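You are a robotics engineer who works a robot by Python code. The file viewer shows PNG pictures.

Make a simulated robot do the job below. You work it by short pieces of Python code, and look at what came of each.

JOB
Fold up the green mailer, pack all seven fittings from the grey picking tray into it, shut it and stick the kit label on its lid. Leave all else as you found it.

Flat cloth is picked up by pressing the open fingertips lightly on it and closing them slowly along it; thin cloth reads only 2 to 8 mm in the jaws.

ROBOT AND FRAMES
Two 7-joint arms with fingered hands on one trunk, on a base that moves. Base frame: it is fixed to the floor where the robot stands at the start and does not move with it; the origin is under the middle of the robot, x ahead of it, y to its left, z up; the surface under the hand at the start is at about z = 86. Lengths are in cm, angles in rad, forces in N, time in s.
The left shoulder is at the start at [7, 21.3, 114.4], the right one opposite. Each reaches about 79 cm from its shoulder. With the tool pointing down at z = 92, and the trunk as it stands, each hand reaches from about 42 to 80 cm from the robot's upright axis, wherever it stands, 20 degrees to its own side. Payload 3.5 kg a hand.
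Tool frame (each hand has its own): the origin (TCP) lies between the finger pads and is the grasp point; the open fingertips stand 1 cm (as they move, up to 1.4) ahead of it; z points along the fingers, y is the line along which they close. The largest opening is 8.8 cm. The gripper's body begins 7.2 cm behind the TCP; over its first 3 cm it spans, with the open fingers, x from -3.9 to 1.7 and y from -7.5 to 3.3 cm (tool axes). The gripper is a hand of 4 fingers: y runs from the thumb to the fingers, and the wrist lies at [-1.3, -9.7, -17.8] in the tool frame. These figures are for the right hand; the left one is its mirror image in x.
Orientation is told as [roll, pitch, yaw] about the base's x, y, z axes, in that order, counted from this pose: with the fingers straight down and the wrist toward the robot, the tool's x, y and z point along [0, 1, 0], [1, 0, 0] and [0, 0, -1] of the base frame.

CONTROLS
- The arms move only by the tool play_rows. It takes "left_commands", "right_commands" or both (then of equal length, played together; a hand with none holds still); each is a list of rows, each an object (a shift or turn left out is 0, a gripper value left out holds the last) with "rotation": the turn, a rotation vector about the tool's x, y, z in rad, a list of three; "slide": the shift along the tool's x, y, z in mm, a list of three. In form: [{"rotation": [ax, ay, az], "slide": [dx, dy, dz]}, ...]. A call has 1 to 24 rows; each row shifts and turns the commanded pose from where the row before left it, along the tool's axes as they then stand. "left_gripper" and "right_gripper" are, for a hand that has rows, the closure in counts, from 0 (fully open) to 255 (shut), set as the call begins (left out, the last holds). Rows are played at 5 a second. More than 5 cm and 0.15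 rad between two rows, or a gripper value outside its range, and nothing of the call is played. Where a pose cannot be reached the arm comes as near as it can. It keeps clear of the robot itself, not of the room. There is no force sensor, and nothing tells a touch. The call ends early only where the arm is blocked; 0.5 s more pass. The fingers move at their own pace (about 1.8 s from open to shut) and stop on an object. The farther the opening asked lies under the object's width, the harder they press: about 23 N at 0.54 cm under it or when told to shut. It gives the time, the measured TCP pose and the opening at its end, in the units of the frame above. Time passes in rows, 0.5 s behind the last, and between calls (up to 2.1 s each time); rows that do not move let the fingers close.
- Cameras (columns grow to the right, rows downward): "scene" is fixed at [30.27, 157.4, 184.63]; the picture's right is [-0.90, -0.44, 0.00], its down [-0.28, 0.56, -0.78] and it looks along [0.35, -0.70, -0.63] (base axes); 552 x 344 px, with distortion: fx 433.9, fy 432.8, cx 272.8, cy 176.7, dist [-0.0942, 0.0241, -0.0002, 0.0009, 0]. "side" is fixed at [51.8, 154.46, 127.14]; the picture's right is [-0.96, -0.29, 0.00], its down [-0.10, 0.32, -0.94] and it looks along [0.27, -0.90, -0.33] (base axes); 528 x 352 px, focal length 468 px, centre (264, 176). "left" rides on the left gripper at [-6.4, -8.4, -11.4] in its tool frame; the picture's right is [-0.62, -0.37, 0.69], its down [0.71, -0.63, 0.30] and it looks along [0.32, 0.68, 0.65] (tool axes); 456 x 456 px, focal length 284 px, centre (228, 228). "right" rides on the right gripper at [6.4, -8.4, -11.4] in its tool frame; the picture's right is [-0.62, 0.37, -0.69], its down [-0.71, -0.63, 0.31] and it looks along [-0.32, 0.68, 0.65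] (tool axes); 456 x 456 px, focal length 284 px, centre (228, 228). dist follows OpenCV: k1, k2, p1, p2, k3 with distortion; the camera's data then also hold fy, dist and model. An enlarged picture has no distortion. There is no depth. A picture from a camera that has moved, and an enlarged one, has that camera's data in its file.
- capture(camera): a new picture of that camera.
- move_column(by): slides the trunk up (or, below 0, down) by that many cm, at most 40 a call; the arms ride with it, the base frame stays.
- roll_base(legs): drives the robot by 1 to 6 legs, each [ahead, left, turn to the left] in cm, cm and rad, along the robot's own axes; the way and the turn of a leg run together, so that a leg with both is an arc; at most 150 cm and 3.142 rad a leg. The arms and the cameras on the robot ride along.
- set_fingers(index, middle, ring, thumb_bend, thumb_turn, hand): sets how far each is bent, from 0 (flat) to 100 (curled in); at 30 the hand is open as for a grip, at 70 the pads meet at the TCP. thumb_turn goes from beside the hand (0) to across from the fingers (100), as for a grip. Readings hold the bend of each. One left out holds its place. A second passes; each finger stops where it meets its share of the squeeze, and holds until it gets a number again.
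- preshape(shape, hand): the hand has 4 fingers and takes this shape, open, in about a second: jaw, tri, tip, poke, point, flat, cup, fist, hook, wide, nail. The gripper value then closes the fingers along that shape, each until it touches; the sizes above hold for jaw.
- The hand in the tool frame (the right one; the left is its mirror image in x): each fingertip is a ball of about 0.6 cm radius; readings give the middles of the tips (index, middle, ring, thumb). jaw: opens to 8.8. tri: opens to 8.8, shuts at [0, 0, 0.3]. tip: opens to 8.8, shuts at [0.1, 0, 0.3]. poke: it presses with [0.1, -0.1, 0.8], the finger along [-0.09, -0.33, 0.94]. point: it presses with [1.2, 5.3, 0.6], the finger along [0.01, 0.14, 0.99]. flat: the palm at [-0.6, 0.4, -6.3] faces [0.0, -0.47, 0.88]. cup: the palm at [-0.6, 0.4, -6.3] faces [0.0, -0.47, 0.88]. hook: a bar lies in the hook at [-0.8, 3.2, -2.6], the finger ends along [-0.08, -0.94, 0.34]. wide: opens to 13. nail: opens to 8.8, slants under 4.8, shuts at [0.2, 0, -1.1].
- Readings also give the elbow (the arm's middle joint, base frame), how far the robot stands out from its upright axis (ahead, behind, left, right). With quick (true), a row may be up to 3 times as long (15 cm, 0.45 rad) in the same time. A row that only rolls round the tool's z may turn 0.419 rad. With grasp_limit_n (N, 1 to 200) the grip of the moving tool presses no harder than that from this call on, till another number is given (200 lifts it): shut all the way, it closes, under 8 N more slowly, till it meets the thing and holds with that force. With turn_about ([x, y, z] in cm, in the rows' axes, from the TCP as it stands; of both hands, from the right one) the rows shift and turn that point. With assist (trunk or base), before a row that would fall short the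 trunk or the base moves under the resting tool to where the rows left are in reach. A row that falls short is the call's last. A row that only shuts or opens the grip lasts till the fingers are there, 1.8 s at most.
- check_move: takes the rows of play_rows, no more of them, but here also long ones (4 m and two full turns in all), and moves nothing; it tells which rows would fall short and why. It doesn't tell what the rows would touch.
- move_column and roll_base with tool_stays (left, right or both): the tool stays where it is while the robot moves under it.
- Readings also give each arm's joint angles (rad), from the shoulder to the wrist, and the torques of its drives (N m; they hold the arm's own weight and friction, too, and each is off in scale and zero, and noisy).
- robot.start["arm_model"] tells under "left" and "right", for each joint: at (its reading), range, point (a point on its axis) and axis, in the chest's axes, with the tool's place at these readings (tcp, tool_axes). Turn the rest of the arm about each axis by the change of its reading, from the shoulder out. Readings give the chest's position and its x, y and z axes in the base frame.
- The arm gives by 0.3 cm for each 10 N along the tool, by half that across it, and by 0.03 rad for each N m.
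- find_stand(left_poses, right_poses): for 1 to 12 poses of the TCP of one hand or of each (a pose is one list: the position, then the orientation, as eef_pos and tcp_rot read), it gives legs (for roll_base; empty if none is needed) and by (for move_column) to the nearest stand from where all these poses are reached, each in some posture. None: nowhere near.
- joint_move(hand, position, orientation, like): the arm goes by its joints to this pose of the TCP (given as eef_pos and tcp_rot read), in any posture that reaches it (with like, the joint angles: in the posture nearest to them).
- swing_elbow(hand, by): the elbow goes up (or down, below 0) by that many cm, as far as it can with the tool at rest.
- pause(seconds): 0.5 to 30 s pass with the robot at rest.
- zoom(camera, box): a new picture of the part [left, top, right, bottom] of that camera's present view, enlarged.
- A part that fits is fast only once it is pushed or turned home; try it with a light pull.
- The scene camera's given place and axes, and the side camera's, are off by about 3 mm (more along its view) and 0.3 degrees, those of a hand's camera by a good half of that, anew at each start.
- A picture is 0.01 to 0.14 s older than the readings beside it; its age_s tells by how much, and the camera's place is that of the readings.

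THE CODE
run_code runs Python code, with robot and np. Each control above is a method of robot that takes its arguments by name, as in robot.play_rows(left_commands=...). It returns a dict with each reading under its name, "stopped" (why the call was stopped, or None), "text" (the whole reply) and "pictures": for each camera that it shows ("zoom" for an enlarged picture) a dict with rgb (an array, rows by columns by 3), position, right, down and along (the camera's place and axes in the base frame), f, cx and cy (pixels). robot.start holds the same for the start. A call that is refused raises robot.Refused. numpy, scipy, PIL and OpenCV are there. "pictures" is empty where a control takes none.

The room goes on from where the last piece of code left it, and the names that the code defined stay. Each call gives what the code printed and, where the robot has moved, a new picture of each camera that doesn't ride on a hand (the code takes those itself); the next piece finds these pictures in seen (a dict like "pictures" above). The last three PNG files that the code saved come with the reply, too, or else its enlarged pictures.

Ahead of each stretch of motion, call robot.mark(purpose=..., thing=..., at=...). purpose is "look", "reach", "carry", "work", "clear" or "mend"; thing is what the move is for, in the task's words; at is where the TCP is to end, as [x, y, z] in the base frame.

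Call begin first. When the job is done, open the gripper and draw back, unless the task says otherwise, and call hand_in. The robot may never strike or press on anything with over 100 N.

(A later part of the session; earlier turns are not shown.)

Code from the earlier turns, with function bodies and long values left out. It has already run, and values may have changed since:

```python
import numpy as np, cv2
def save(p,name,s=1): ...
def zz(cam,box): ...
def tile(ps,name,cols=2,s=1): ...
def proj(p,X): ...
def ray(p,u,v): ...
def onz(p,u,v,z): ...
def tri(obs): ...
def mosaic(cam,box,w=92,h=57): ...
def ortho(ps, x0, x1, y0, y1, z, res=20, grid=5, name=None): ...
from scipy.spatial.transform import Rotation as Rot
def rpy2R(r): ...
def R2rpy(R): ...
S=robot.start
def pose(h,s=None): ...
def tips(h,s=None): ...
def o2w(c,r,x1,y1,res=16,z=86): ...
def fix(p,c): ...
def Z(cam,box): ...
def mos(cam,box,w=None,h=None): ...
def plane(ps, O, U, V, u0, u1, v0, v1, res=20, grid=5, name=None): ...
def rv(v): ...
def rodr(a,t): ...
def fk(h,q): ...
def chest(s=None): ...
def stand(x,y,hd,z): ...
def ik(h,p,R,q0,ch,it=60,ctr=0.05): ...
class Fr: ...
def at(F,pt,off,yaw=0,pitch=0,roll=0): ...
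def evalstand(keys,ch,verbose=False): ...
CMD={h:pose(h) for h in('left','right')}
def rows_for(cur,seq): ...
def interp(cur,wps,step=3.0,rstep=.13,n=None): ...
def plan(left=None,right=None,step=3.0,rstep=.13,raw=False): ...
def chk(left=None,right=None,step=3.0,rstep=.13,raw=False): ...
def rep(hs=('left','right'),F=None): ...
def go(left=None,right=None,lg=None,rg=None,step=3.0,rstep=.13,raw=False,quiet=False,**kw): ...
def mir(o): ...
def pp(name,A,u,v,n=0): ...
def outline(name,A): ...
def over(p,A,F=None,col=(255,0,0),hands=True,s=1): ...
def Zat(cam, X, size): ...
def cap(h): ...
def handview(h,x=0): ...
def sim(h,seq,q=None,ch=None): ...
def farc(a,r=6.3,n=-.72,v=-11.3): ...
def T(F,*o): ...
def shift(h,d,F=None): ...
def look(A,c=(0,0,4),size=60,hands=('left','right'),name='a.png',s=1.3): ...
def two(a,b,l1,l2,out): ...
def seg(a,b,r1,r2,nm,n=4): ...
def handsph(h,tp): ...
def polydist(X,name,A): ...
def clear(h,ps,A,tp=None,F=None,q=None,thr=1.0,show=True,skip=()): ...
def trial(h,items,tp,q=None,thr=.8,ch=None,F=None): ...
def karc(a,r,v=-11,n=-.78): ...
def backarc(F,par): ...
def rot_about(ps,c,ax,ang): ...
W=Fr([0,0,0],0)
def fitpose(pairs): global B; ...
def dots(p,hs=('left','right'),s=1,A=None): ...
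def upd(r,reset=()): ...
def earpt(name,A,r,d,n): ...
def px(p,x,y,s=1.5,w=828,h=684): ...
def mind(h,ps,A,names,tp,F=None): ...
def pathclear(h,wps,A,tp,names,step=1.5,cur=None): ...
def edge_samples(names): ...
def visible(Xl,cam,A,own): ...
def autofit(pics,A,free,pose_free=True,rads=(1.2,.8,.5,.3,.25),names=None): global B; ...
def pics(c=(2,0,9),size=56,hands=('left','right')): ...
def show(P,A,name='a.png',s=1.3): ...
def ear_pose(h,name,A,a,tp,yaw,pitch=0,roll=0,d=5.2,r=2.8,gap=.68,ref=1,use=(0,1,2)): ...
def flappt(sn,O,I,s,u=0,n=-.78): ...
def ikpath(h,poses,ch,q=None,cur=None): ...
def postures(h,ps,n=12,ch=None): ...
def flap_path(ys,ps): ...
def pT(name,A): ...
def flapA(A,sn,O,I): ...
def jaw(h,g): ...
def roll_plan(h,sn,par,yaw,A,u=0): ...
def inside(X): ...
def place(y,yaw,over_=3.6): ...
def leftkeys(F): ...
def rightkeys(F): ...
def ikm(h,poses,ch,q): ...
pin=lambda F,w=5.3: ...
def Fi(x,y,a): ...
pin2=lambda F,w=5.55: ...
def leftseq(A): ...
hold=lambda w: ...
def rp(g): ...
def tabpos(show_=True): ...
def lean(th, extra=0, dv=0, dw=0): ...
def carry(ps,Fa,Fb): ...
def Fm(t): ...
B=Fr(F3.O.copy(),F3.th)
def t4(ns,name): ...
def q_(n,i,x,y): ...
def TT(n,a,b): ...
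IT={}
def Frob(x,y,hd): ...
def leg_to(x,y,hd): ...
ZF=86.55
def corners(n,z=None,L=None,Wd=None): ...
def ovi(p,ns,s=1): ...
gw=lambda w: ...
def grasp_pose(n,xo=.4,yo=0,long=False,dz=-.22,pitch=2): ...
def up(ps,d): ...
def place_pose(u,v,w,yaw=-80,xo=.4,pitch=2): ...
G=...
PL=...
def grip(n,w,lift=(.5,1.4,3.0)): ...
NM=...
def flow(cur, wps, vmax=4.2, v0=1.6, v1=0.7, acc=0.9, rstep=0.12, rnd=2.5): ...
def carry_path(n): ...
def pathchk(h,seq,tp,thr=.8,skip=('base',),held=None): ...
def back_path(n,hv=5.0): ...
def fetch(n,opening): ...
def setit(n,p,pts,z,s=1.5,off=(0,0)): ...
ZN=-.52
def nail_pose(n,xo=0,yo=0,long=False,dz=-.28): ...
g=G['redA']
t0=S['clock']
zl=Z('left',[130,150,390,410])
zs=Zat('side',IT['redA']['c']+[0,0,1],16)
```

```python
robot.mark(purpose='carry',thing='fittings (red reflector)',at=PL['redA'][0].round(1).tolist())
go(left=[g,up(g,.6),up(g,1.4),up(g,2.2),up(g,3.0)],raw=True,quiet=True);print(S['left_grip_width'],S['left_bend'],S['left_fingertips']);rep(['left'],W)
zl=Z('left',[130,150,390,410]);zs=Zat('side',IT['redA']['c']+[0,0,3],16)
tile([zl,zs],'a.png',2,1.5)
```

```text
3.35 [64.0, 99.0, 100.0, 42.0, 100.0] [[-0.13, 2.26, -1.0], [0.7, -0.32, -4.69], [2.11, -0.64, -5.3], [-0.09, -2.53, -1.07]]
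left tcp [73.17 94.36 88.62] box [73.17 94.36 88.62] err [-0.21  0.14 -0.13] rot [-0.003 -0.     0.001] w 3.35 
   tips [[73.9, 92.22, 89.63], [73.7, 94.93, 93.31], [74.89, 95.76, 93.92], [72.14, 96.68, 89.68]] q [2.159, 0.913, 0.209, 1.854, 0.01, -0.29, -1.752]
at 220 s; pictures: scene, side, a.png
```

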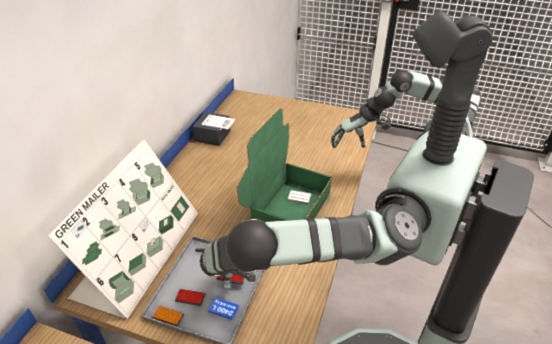

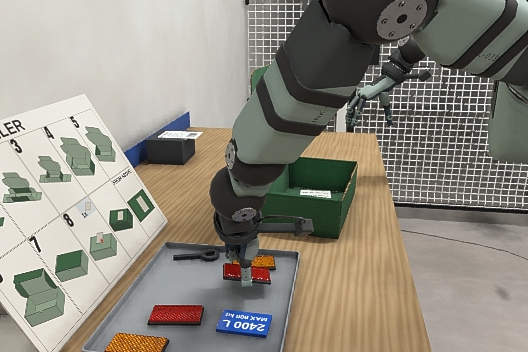

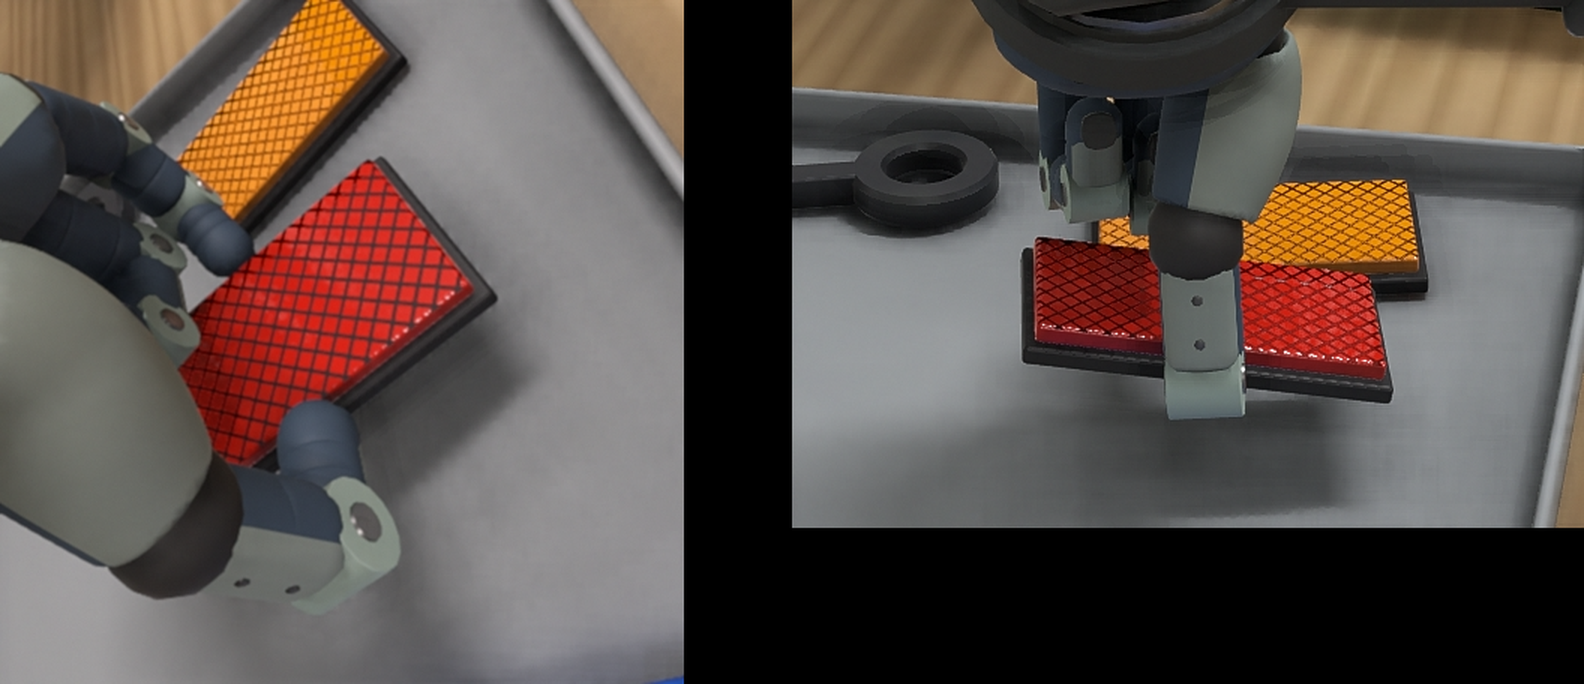

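```python
def nplace(u,v,w,yaw,dz=0): return B.w((u,v,w+ZN+dz)),B.ori(yaw,0)
PL.update(redA=nplace(.6,.9,0,-82),blue=nplace(.5,-6.0,1.1,-80),redB=nplace(.6,1.0,.75,-82),orangeA=nplace(1.2,7.1,0,-8),orangeB=nplace(1.2,7.1,.75,-8))
def carry_path(n,hw=11.0,vmax=3.8):
    c=CMD['left'];pl=PL[n];l=B.l(pl[0]);Rm=lambda t:c[1]@rv(Rot.from_matrix(c[1].T@pl[1]).as_rotvec()*t)
    via=(B.w((-.8,21,hw)),Rm(.7));ov=(B.w((l[0]-.3,min(l[1]+2,l[1]*.5+3.8),hw)),Rm(1))
    return flow(c,[via,ov,up(pl,6.5),pl],v0=1.2,v1=.45,vmax=vmax,acc=.7)
seq=carry_path('redA');pathchk('left',seq,np.array(S['left_fingertips']),1.5)
print(np.round([B.l(p[0]) for p in seq],1).tolist())
go(left=seq,raw=True);print(S['left_grip_width'])
def boxlook(): tile([cap('left'),cap('right'),Zat('scene',B.w((0,0,3)),34),Zat('side',B.w((0,0,5)),40)],'a.png',2,1.3)
boxlook()
```

```text
17 rows, ik 0.41 {'table:idxT': 0.1}
[[3.1, 33.1, 3.2], [2.5, 31.4, 4.3], [1.8, 29.1, 5.8], [0.9, 26.4, 7.5], [-0.0, 23.4, 9.4], [-0.6, 20.2, 10.8], [-0.5, 16.5, 11.0], [-0.3, 12.9, 11.0], [-0.1, 9.3, 11.0], [0.1, 5.7, 11.0], [0.4, 2.7, 9.8], [0.5, 1.4, 7.2], [0.6, 1.0, 4.8], [0.6, 0.9, 2.8], [0.6, 0.9, 1.2], [0.6, 0.9, 0.1], [0.6, 0.9, -0.5]]
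left tcp [70.31 60.92 86.05] box [ 0.58  0.98 -0.23] err [-0.02  0.08  0.29] rot [-0.004 -0.005  0.001] w 3.43 
   tips [[0.83, -1.25, 0.87], [1.2, 1.33, 4.57], [2.64, 1.77, 5.13], [0.13, 3.48, 0.83]] q [1.801, 0.07, 0.67, 1.618, 0.045, -0.024, -1.292]
3.43
at 223 s; pictures: scene, side, a.png
```

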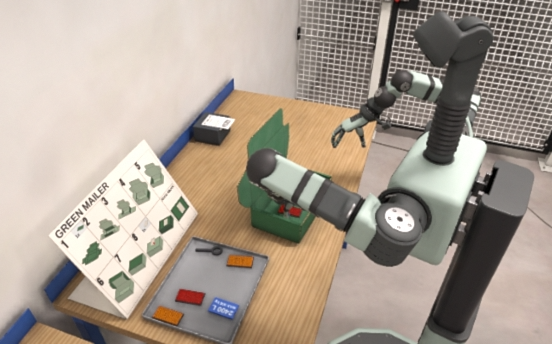

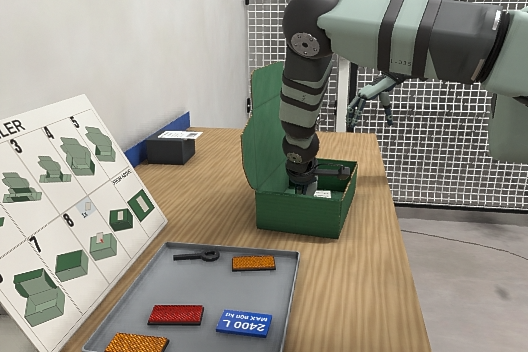

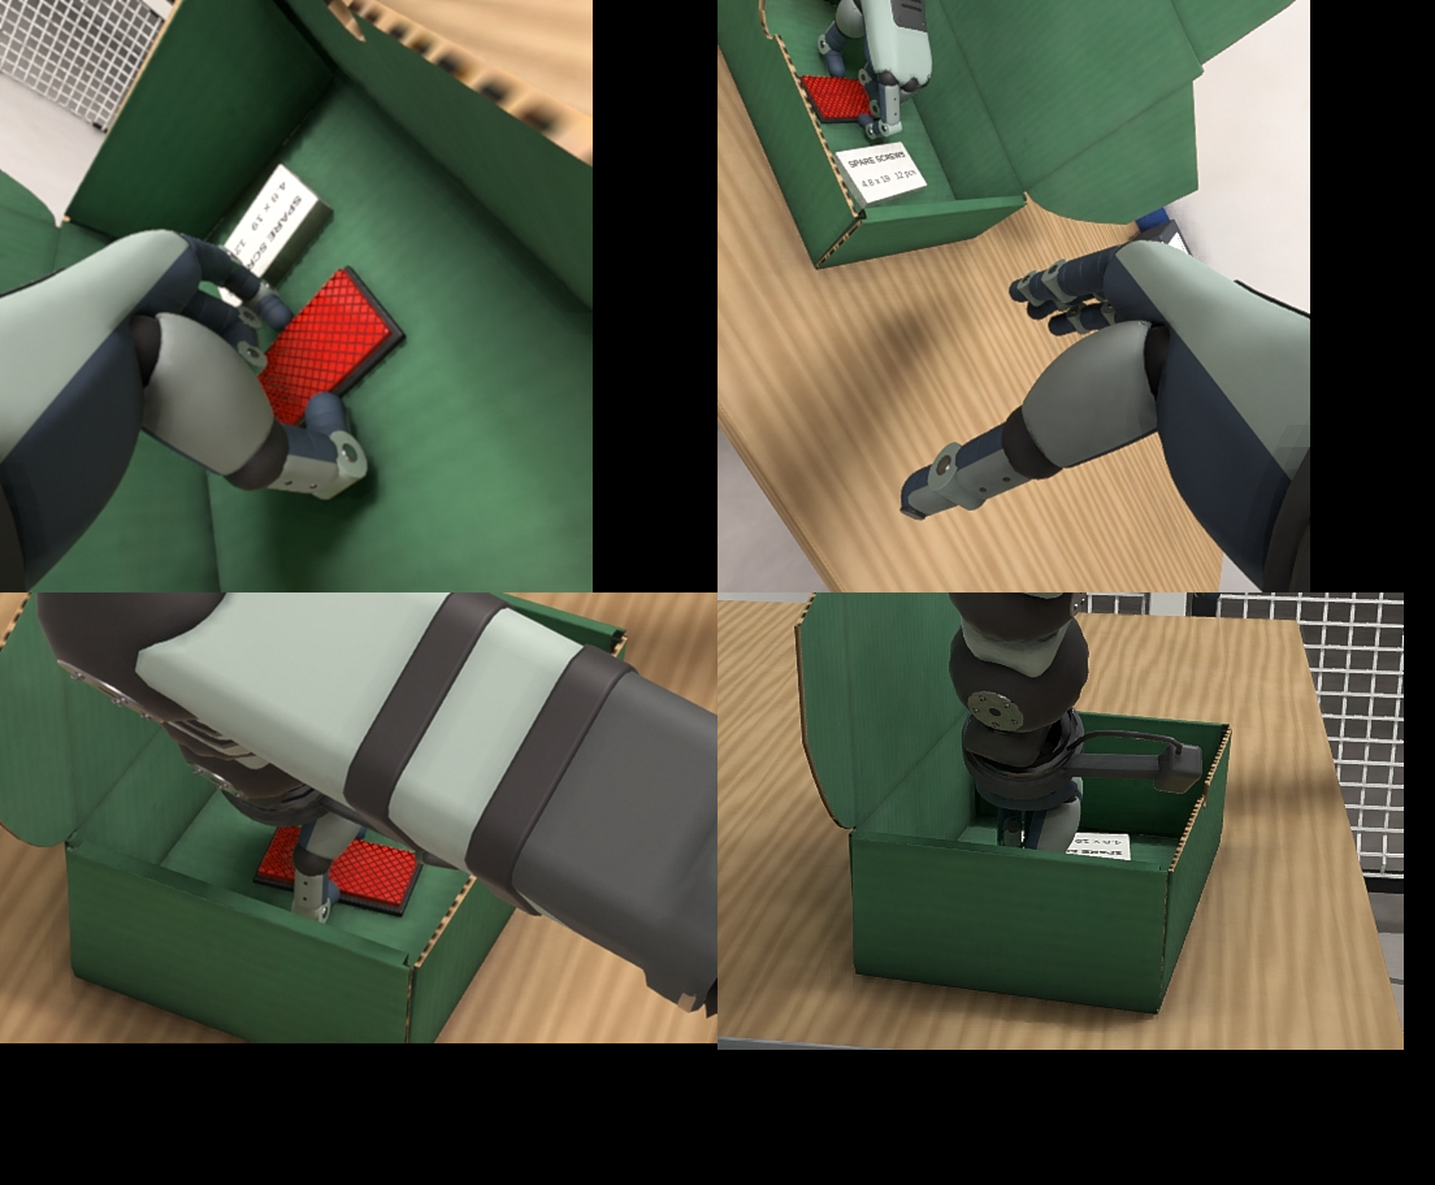

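```python
def back_path(n,hv=4.5):
    c=CMD['left'];g=G[n];l=B.l(c[0]);Rm=lambda t:c[1]@rv(Rot.from_matrix(c[1].T@g[1]).as_rotvec()*t)
    ov=(B.w((l[0]-.3,min(l[1]+2,l[1]*.5+3.8),10.0)),c[1]);via=(B.w((-.8,20.5,10.0)),Rm(.35))
    return flow(c,[up(c,5.5-l[2]),ov,via,up(g,hv),g],v0=1.0,v1=.5)
def fetch(n,opening):
    seq=[CMD['left']]*2+back_path(n);pathchk('left',seq,np.array(S['left_fingertips']),1.0)
    robot.mark(purpose='reach',thing='fittings (%s)'%NM[n],at=G[n][0].round(1).tolist())
    ok=go(left=seq,lg=gw(opening),raw=True,quiet=True);rep(['left'],W);print(S['left_fingertips'])
    zl=Z('left',[130,150,390,410]);tile([ovi(zl,[n]),Zat('side',IT[n]['c'],16),cap('right'),Zat('scene',B.w((0,0,3)),34)],'a.png',2,1.3)
    return ok
G['redB']=nail_pose('redB',-.1,dz=-.33);PL['redB']=nplace(.6,1.0,.75,-82,-.15)
fetch('redB',4.8)
```

```text
20 rows, ik 0.44 {'table:thT': 0.1}
left tcp [ 80.44 103.97  86.  ] box [ 80.44 103.97  86.  ] err [-0.07 -0.08  0.3 ] rot [-0.    -0.005 -0.   ] w 4.88 
   tips [[81.31, 101.12, 87.02], [80.92, 104.46, 90.03], [82.2, 105.11, 90.56], [79.55, 107.0, 87.11]] q [1.836, 0.869, 0.302, 1.216, -0.161, -0.764, -1.796]
[[0.01, 2.98, -1.01], [0.62, -0.32, -4.03], [2.04, -0.57, -4.55], [0.04, -3.15, -1.12]]
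at 229 s; pictures: scene, side, a.png
```

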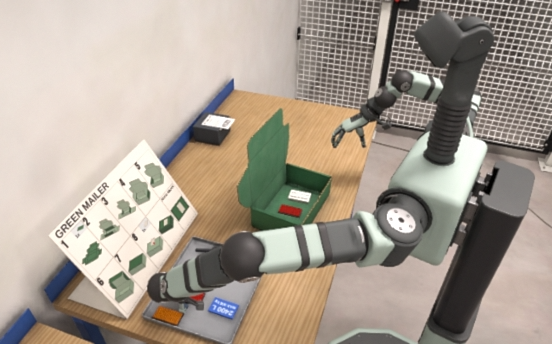

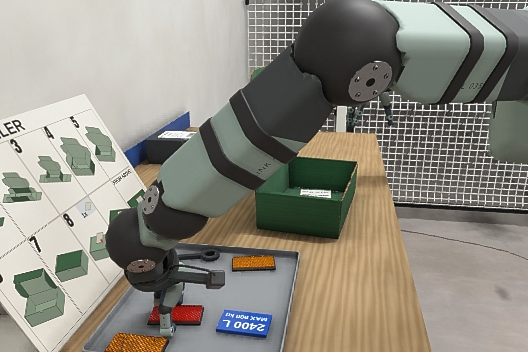

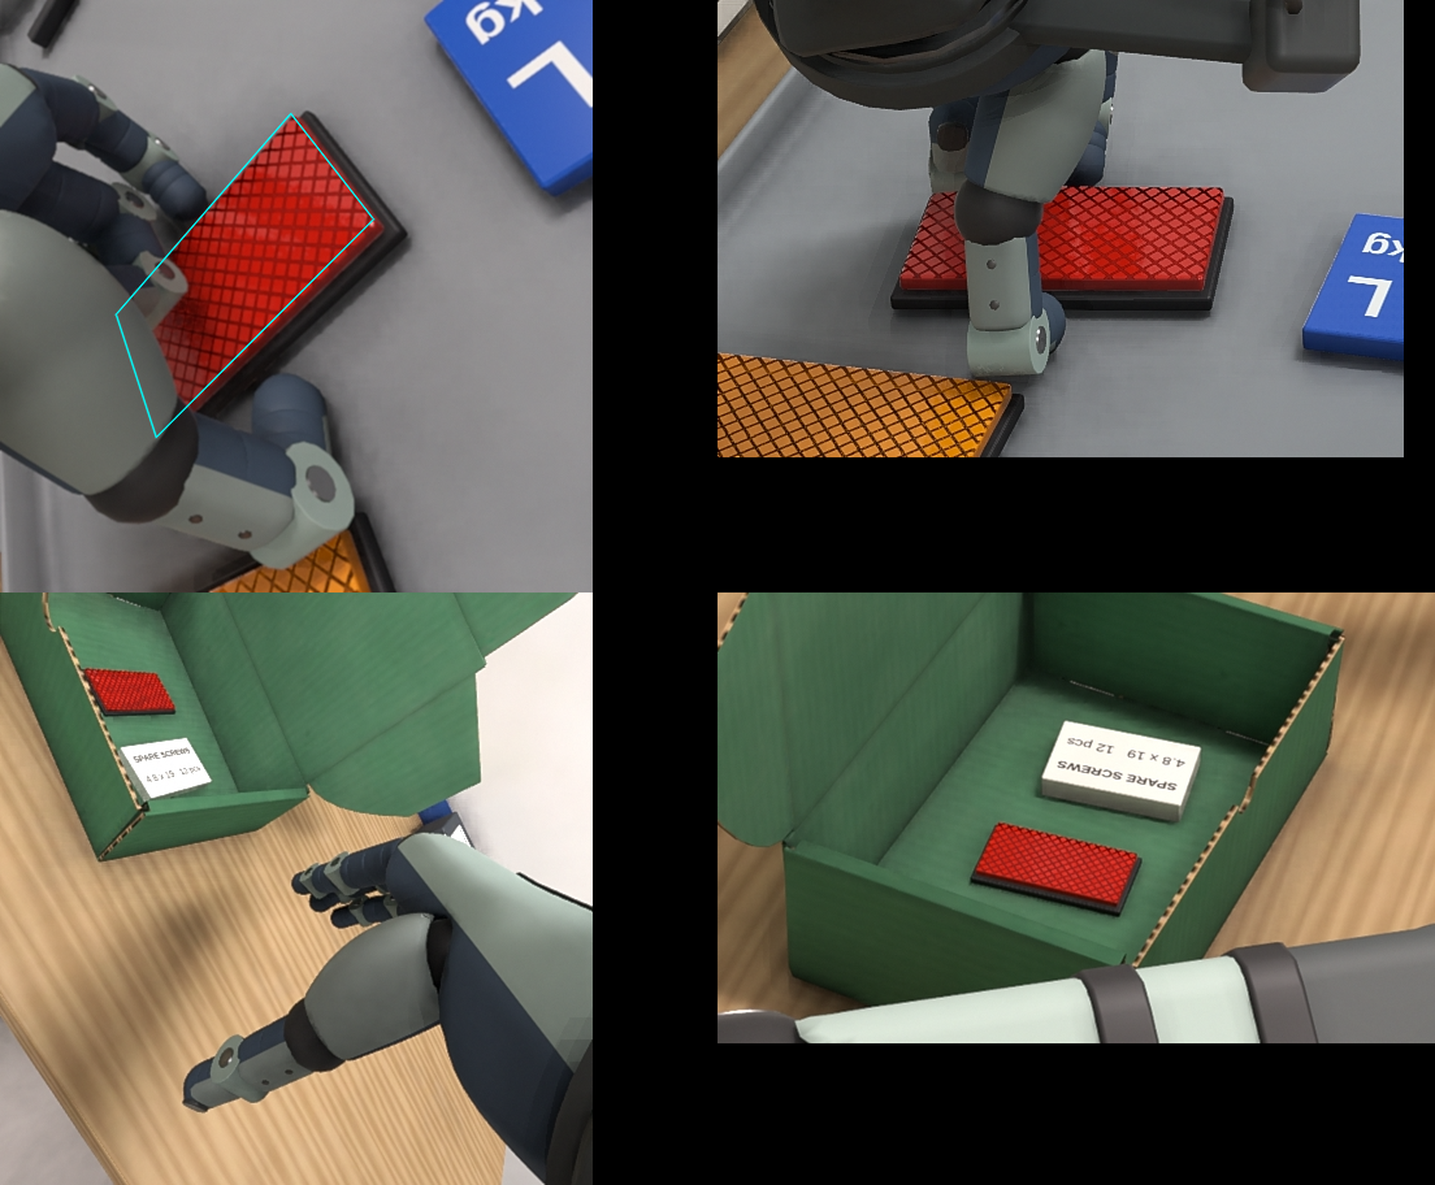

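```python
def ngrip(n,lo,hi,lim=5):
    g=G[n]
    go(left=[g]*2,lg=255,raw=True,quiet=True,grasp_limit_n=lim);print('closed',S['left_grip_width'],S['left_fingertips'])
    robot.mark(purpose='carry',thing='fittings (%s)'%NM[n],at=PL[n][0].round(1).tolist())
    go(left=[up(g,d) for d in (.6,1.4,2.2,3.0)],raw=True,quiet=True);tp=np.array(S['left_fingertips']);d=np.linalg.norm(tp[0]-tp[3]);print('lifted',S['left_grip_width'],round(d,2))
    global held;held=[Z('left',[130,150,390,410]),Zat('side',pose('left')[0],16)]
    return lo<d<hi
def deliver(n,**k):
    seq=carry_path(n,**k);pathchk('left',seq,np.array(S['left_fingertips']),1.2)
    go(left=seq,raw=True);print(S['left_grip_width'])
    tile(held+[cap('left'),cap('right'),Zat('scene',B.w((0,0,3)),34),Zat('side',B.w((0,0,5)),40)],'a.png',2,1.2)
if ngrip('redB',4.3,5.2): deliver('redB')
else: tile(held,'a.png',2,1.5)
```

```text
closed 3.71 [[-0.08, 2.22, -1.06], [0.62, -0.32, -4.03], [2.04, -0.57, -4.55], [-0.14, -2.58, -1.11]]
lifted 3.41 4.85
19 rows, ik 0.43 {'table:idxT': 0.9}
left tcp [70.59 60.87 86.67] box [0.86 0.93 0.39] err [ 0.26 -0.07  0.31] rot [-0.005 -0.008  0.002] w 3.59 
   tips [[1.11, -1.37, 1.51], [1.52, 1.22, 5.19], [2.79, 1.77, 5.81], [0.38, 3.42, 1.56]] q [1.806, 0.073, 0.681, 1.614, 0.056, -0.031, -1.292]
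3.59
at 235 s; pictures: scene, side, a.png
```

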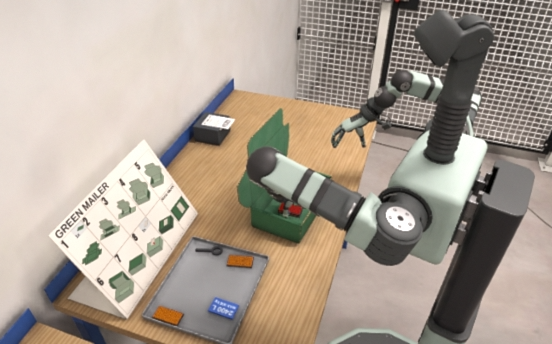

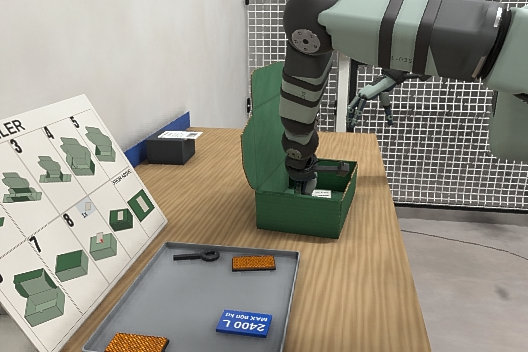

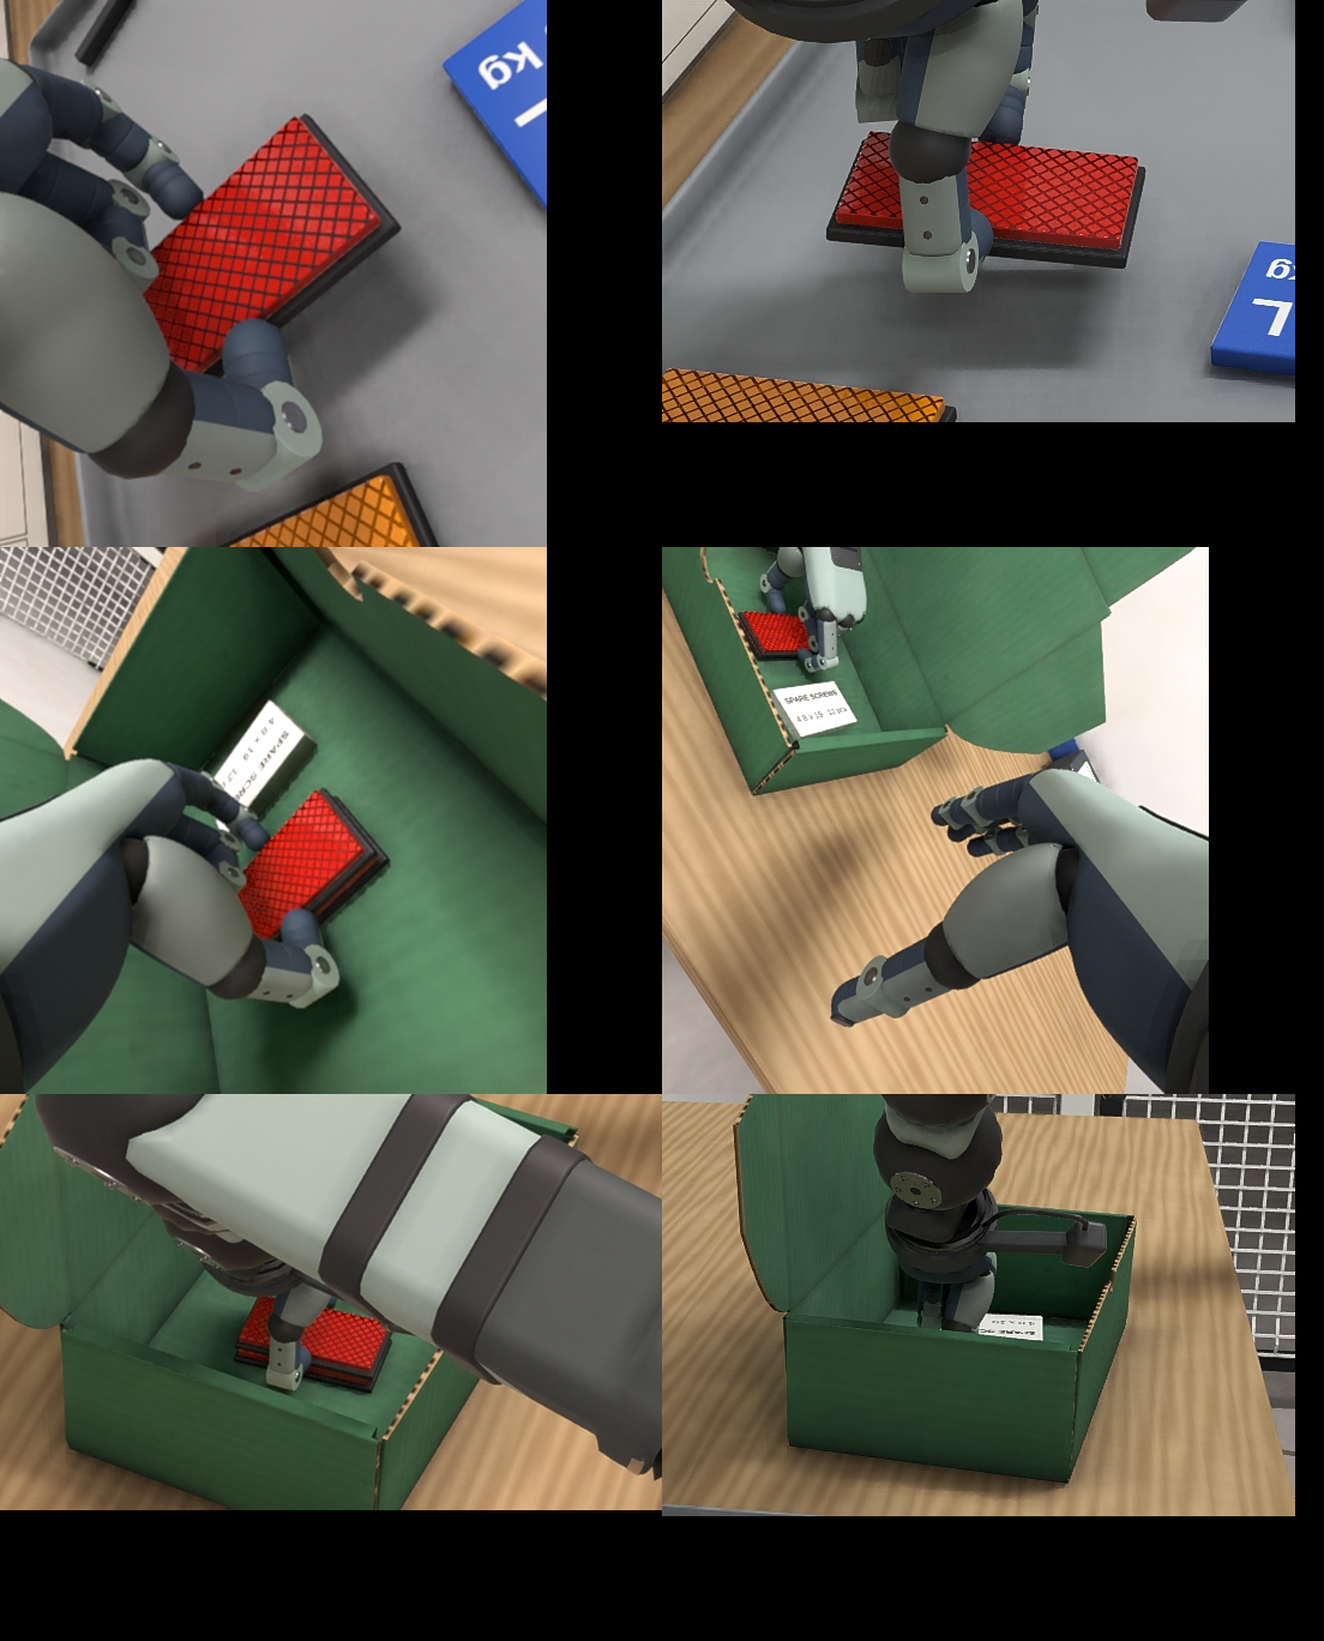

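```python
G['blue']=nail_pose('blue',0,dz=-.3);PL['blue']=nplace(.45,-6.0,1.1,-80,-.15)
fetch('blue',5.25)
```

```text
19 rows, ik 0.47 {'table:idxT': 0.2}
left tcp [ 70.53 103.03  86.2 ] box [ 70.53 103.03  86.2 ] err [ 0.03 -0.05  0.47] rot [-0.001 -0.007 -0.   ] w 5.09 
   tips [[70.86, 99.86, 87.04], [71.13, 103.53, 90.23], [72.5, 103.8, 90.92], [70.24, 106.31, 87.18]] q [2.128, 0.979, 0.061, 1.634, -0.033, -0.658, -2.122]
[[0.02, 3.19, -0.83], [0.67, -0.43, -4.03], [2.07, -0.56, -4.71], [0.04, -3.29, -0.99]]
at 240 s; pictures: scene, side, a.png
```

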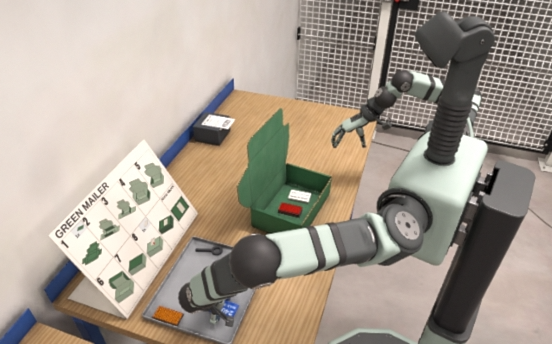

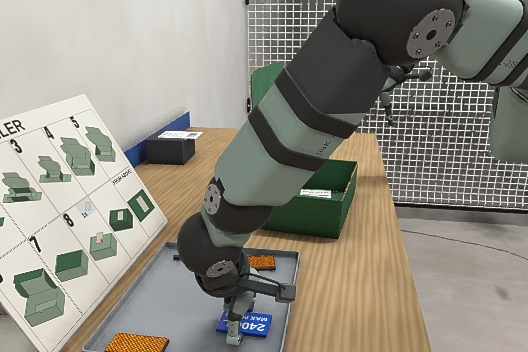

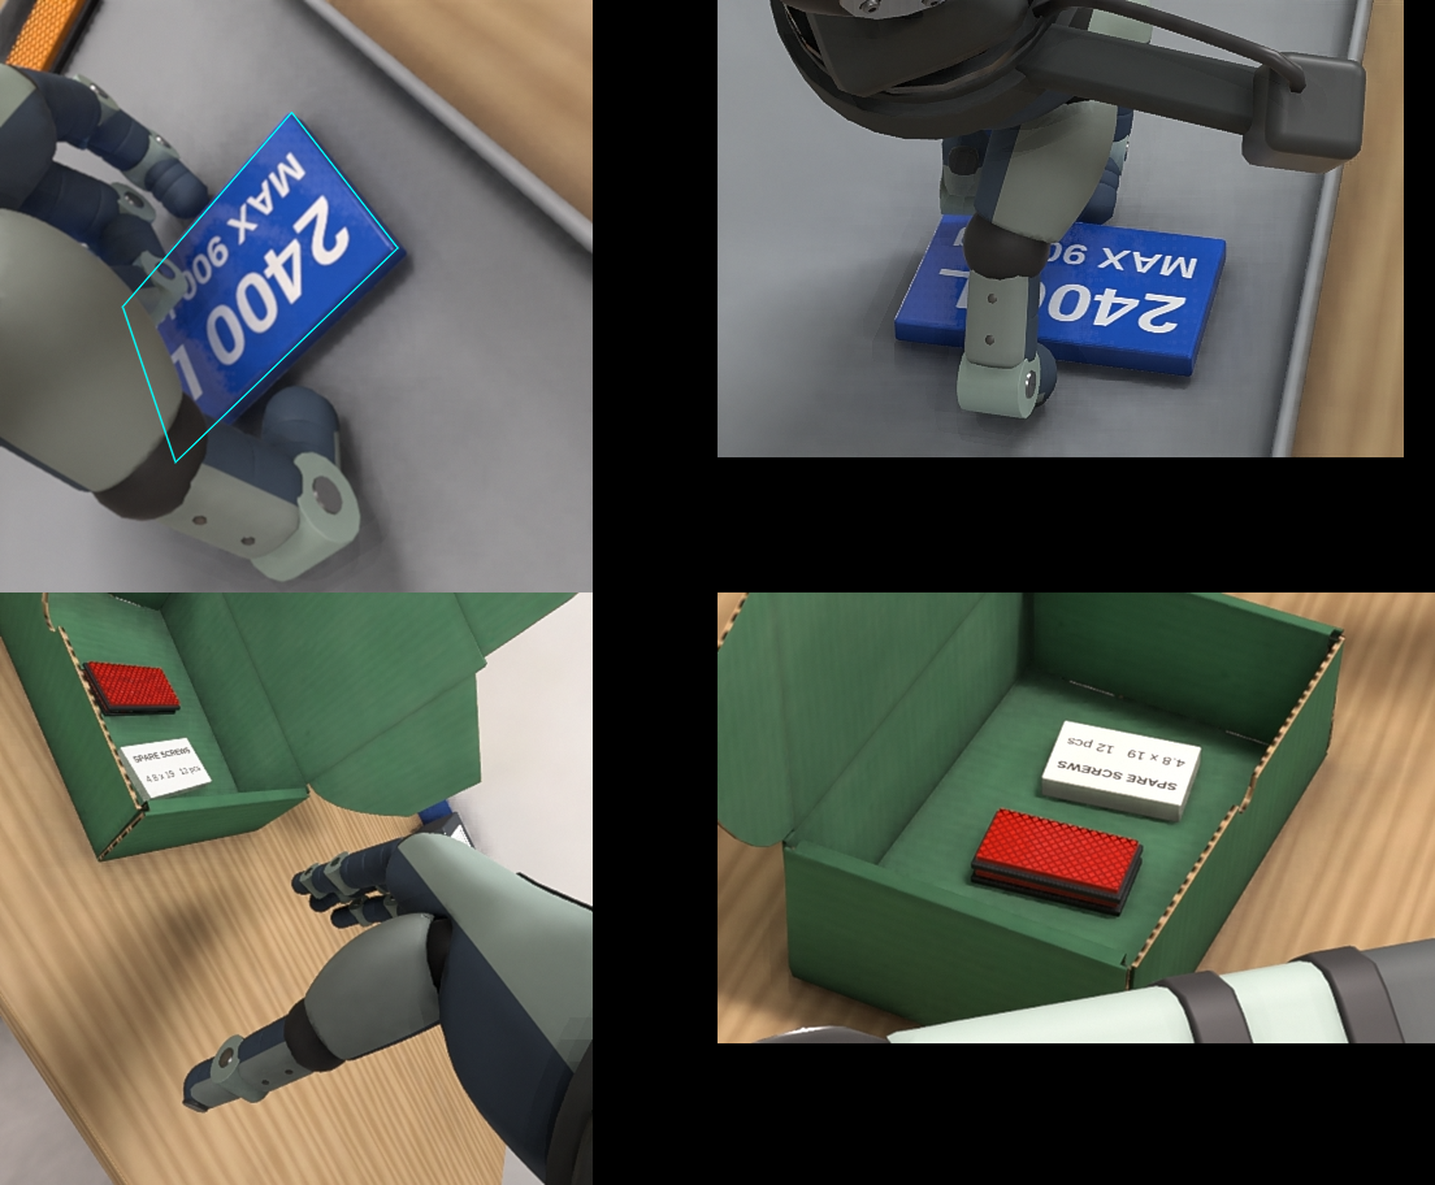

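```python
PL['blue']=nplace(.45,-6.25,1.1,-79,-.05)
if ngrip('blue',4.9,5.9): deliver('blue')
else: tile(held,'a.png',2,1.5)
```

```text
closed 4.27 [[-0.03, 2.66, -1.13], [0.75, -0.32, -4.12], [2.07, -0.6, -4.78], [-0.03, -2.72, -1.21]]
lifted 2.94 4.08
at 243 s; pictures: scene, side, a.png
```

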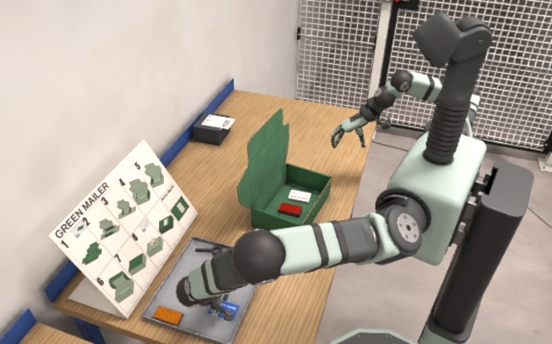

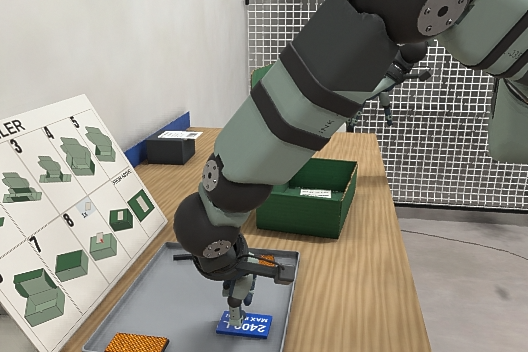

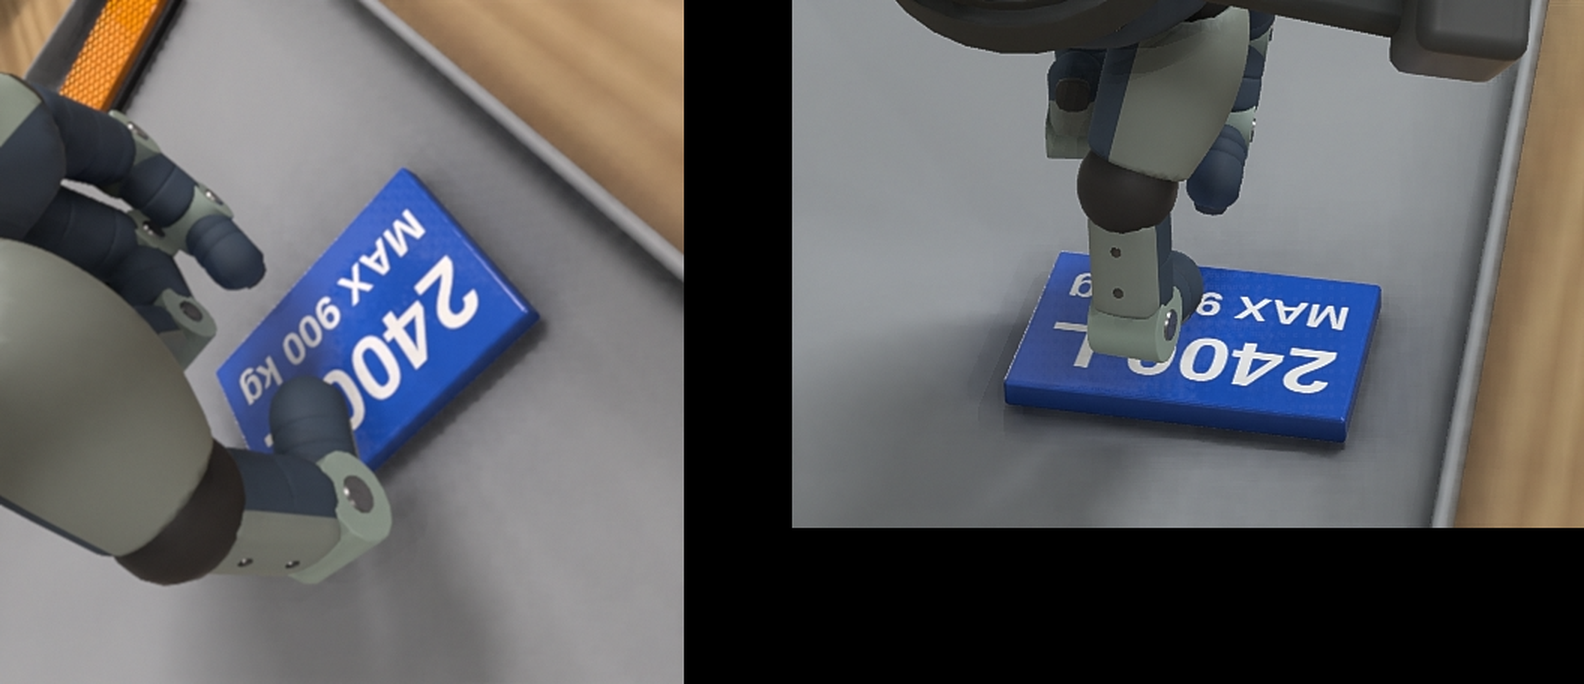

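```python
setit('blue',held[1],[(1060,253),(1381,287),(1346,422),(1005,381)],87.15,off=(792,0))
G['blue']=g=nail_pose('blue',0,-.03,dz=-.5)
robot.mark(purpose='mend',thing='fittings (blue plate)',at=g[0].round(1).tolist())
go(left=[up(g,3.2),up(g,2.6),up(g,1.7),up(g,.9),up(g,.3),g],lg=gw(4.95),raw=True,quiet=True);rep(['left'],W);print(S['left_fingertips'])
zl=Z('left',[130,150,390,410]);tile([ovi(zl,['blue']),Zat('side',IT['blue']['c'],12)],'a.png',2,1.5)
```

```text
blue {'c': array([ 70.33364949, 103.32539923,  87.15      ]), 'a': np.float64(6.390902731897246), 'L': np.float64(6.942901350367047), 'W': np.float64(4.46654272150249)}
left tcp [ 70.48 103.42  86.13] box [ 70.48 103.42  86.13] err [0.14 0.12 0.6 ] rot [ 0.005 -0.006 -0.005] w 4.9 
   tips [[70.83, 100.37, 87.1], [71.12, 103.74, 90.07], [72.49, 104.29, 90.65], [70.19, 106.55, 87.13]] q [2.128, 0.977, 0.049, 1.63, -0.044, -0.656, -2.112]
[[0.03, 3.07, -0.98], [0.69, -0.27, -3.93], [2.12, -0.67, -4.5], [0.05, -3.15, -0.99]]
at 244 s; pictures: scene, side, a.png
```

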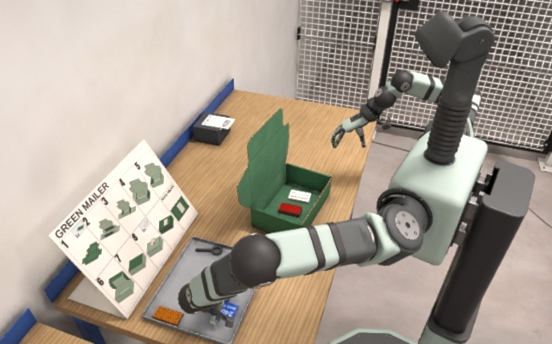

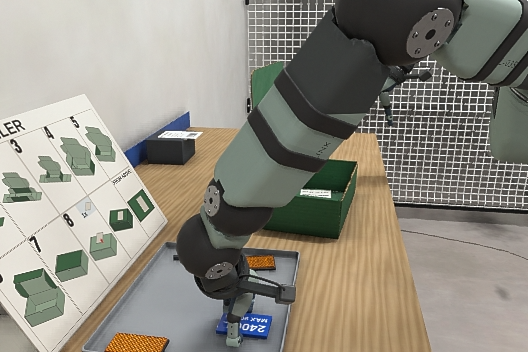

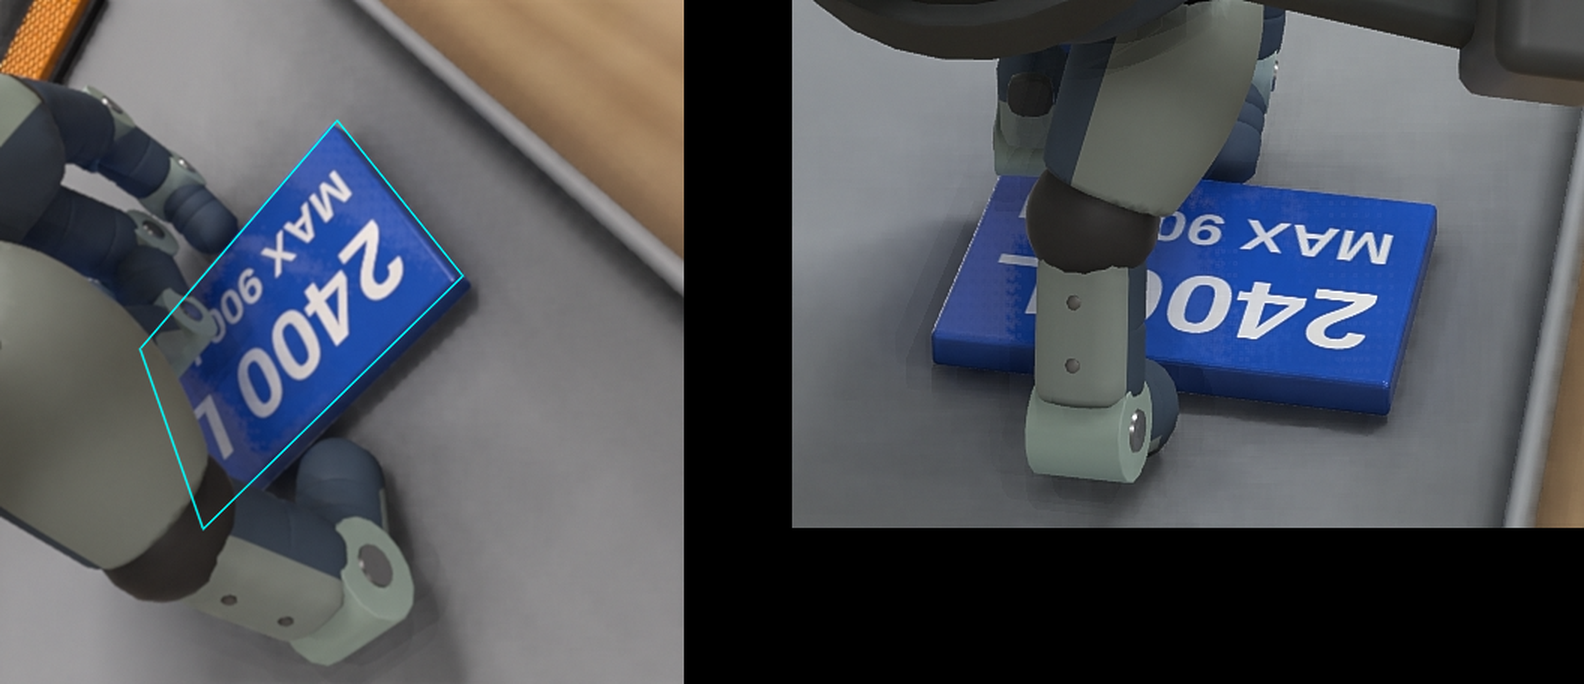

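```python
go(left=[up(g,-.05),up(g,-.1),up(g,-.1),up(g,-.1)],lg=255,raw=True,quiet=True,grasp_limit_n=5);rep(['left'],W);print(S['left_fingertips'],S['left_bend'])
zl=Z('left',[170,210,330,370]);tile([zl,Zat('side',IT['blue']['c'],12)],'a.png',2,1.5)
```

```text
left tcp [ 70.6  103.17  85.87] box [ 70.6  103.17  85.87] err [ 0.26 -0.13  0.44] rot [ 0.002 -0.006 -0.005] w 4.23 
   tips [[70.77, 100.53, 86.97], [71.27, 103.56, 90.24], [72.59, 103.95, 90.86], [70.36, 105.87, 87.08]] q [2.122, 0.979, 0.052, 1.632, -0.049, -0.653, -2.114]
[[-0.11, 2.64, -1.1], [0.73, -0.32, -4.37], [2.09, -0.57, -4.98], [0.06, -2.71, -1.21]] [59.0, 97.0, 98.0, 38.0, 100.0]
at 246 s; pictures: scene, side, a.png
```

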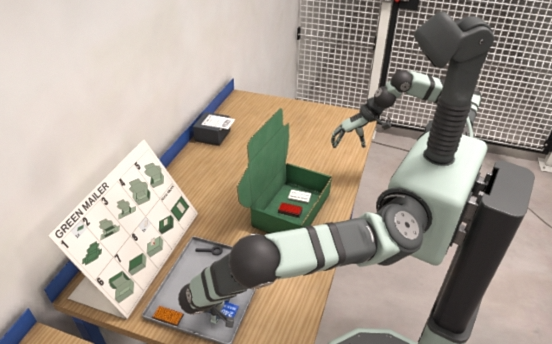

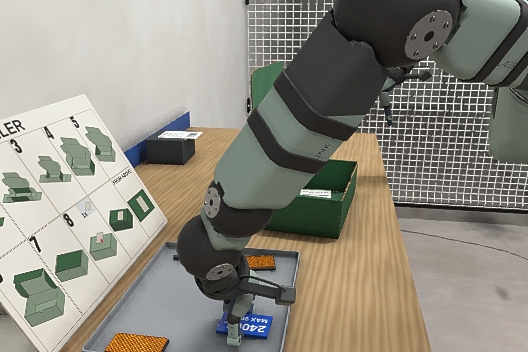

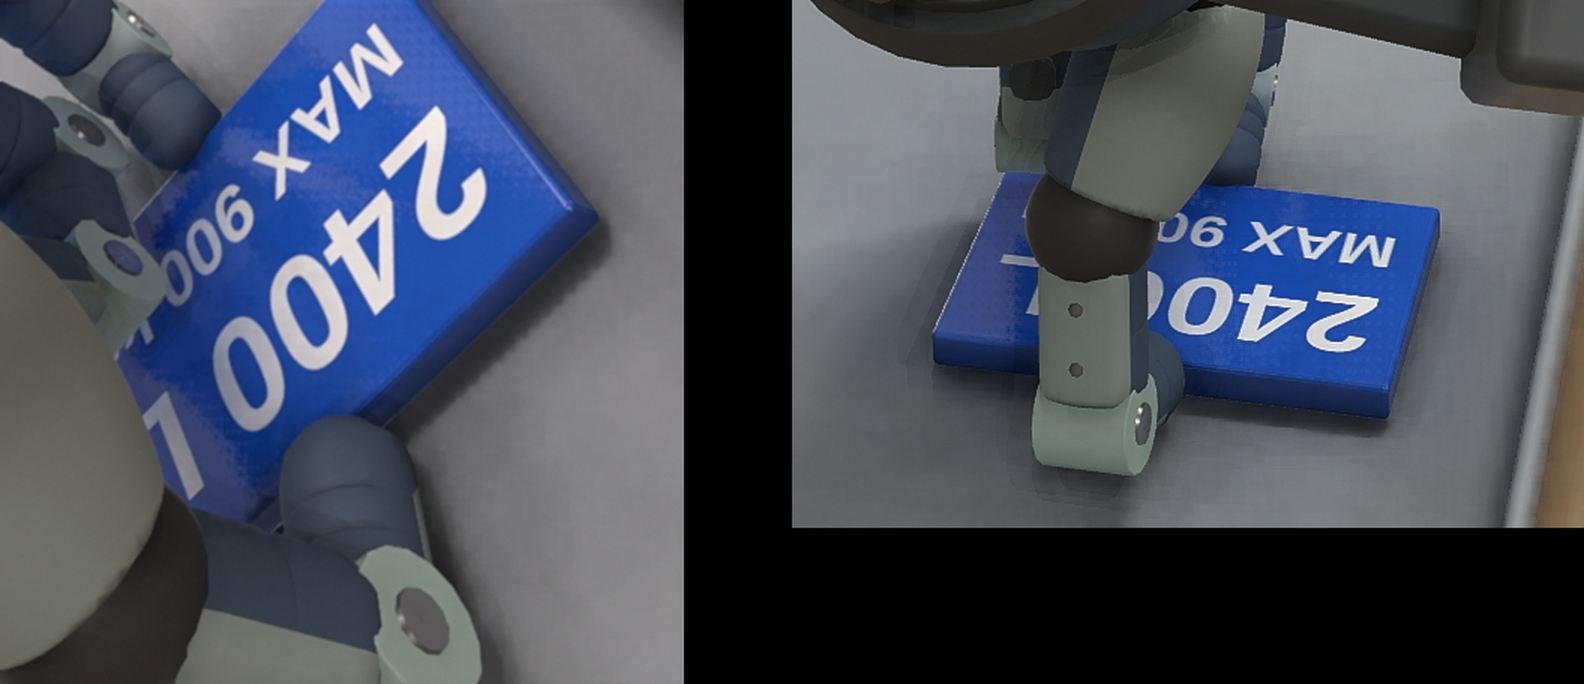

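```python
def nlift(n,lo,hi,ds=(.5,1.2,2.0,2.8,3.4)):
    g=G[n];robot.mark(purpose='carry',thing='fittings (%s)'%NM[n],at=PL[n][0].round(1).tolist())
    go(left=[up(g,d) for d in ds],raw=True,quiet=True);tp=np.array(S['left_fingertips']);d=np.linalg.norm(tp[0]-tp[3]);print('lifted',S['left_grip_width'],round(d,2))
    global held;held=[Z('left',[130,150,390,410]),Zat('side',pose('left')[0],16)]
    return lo<d<hi
if nlift('blue',5.0,5.9): deliver('blue')
else: tile(held,'a.png',2,1.5)
```

```text
lifted 2.65 3.69
at 247 s; pictures: scene, side, a.png
```

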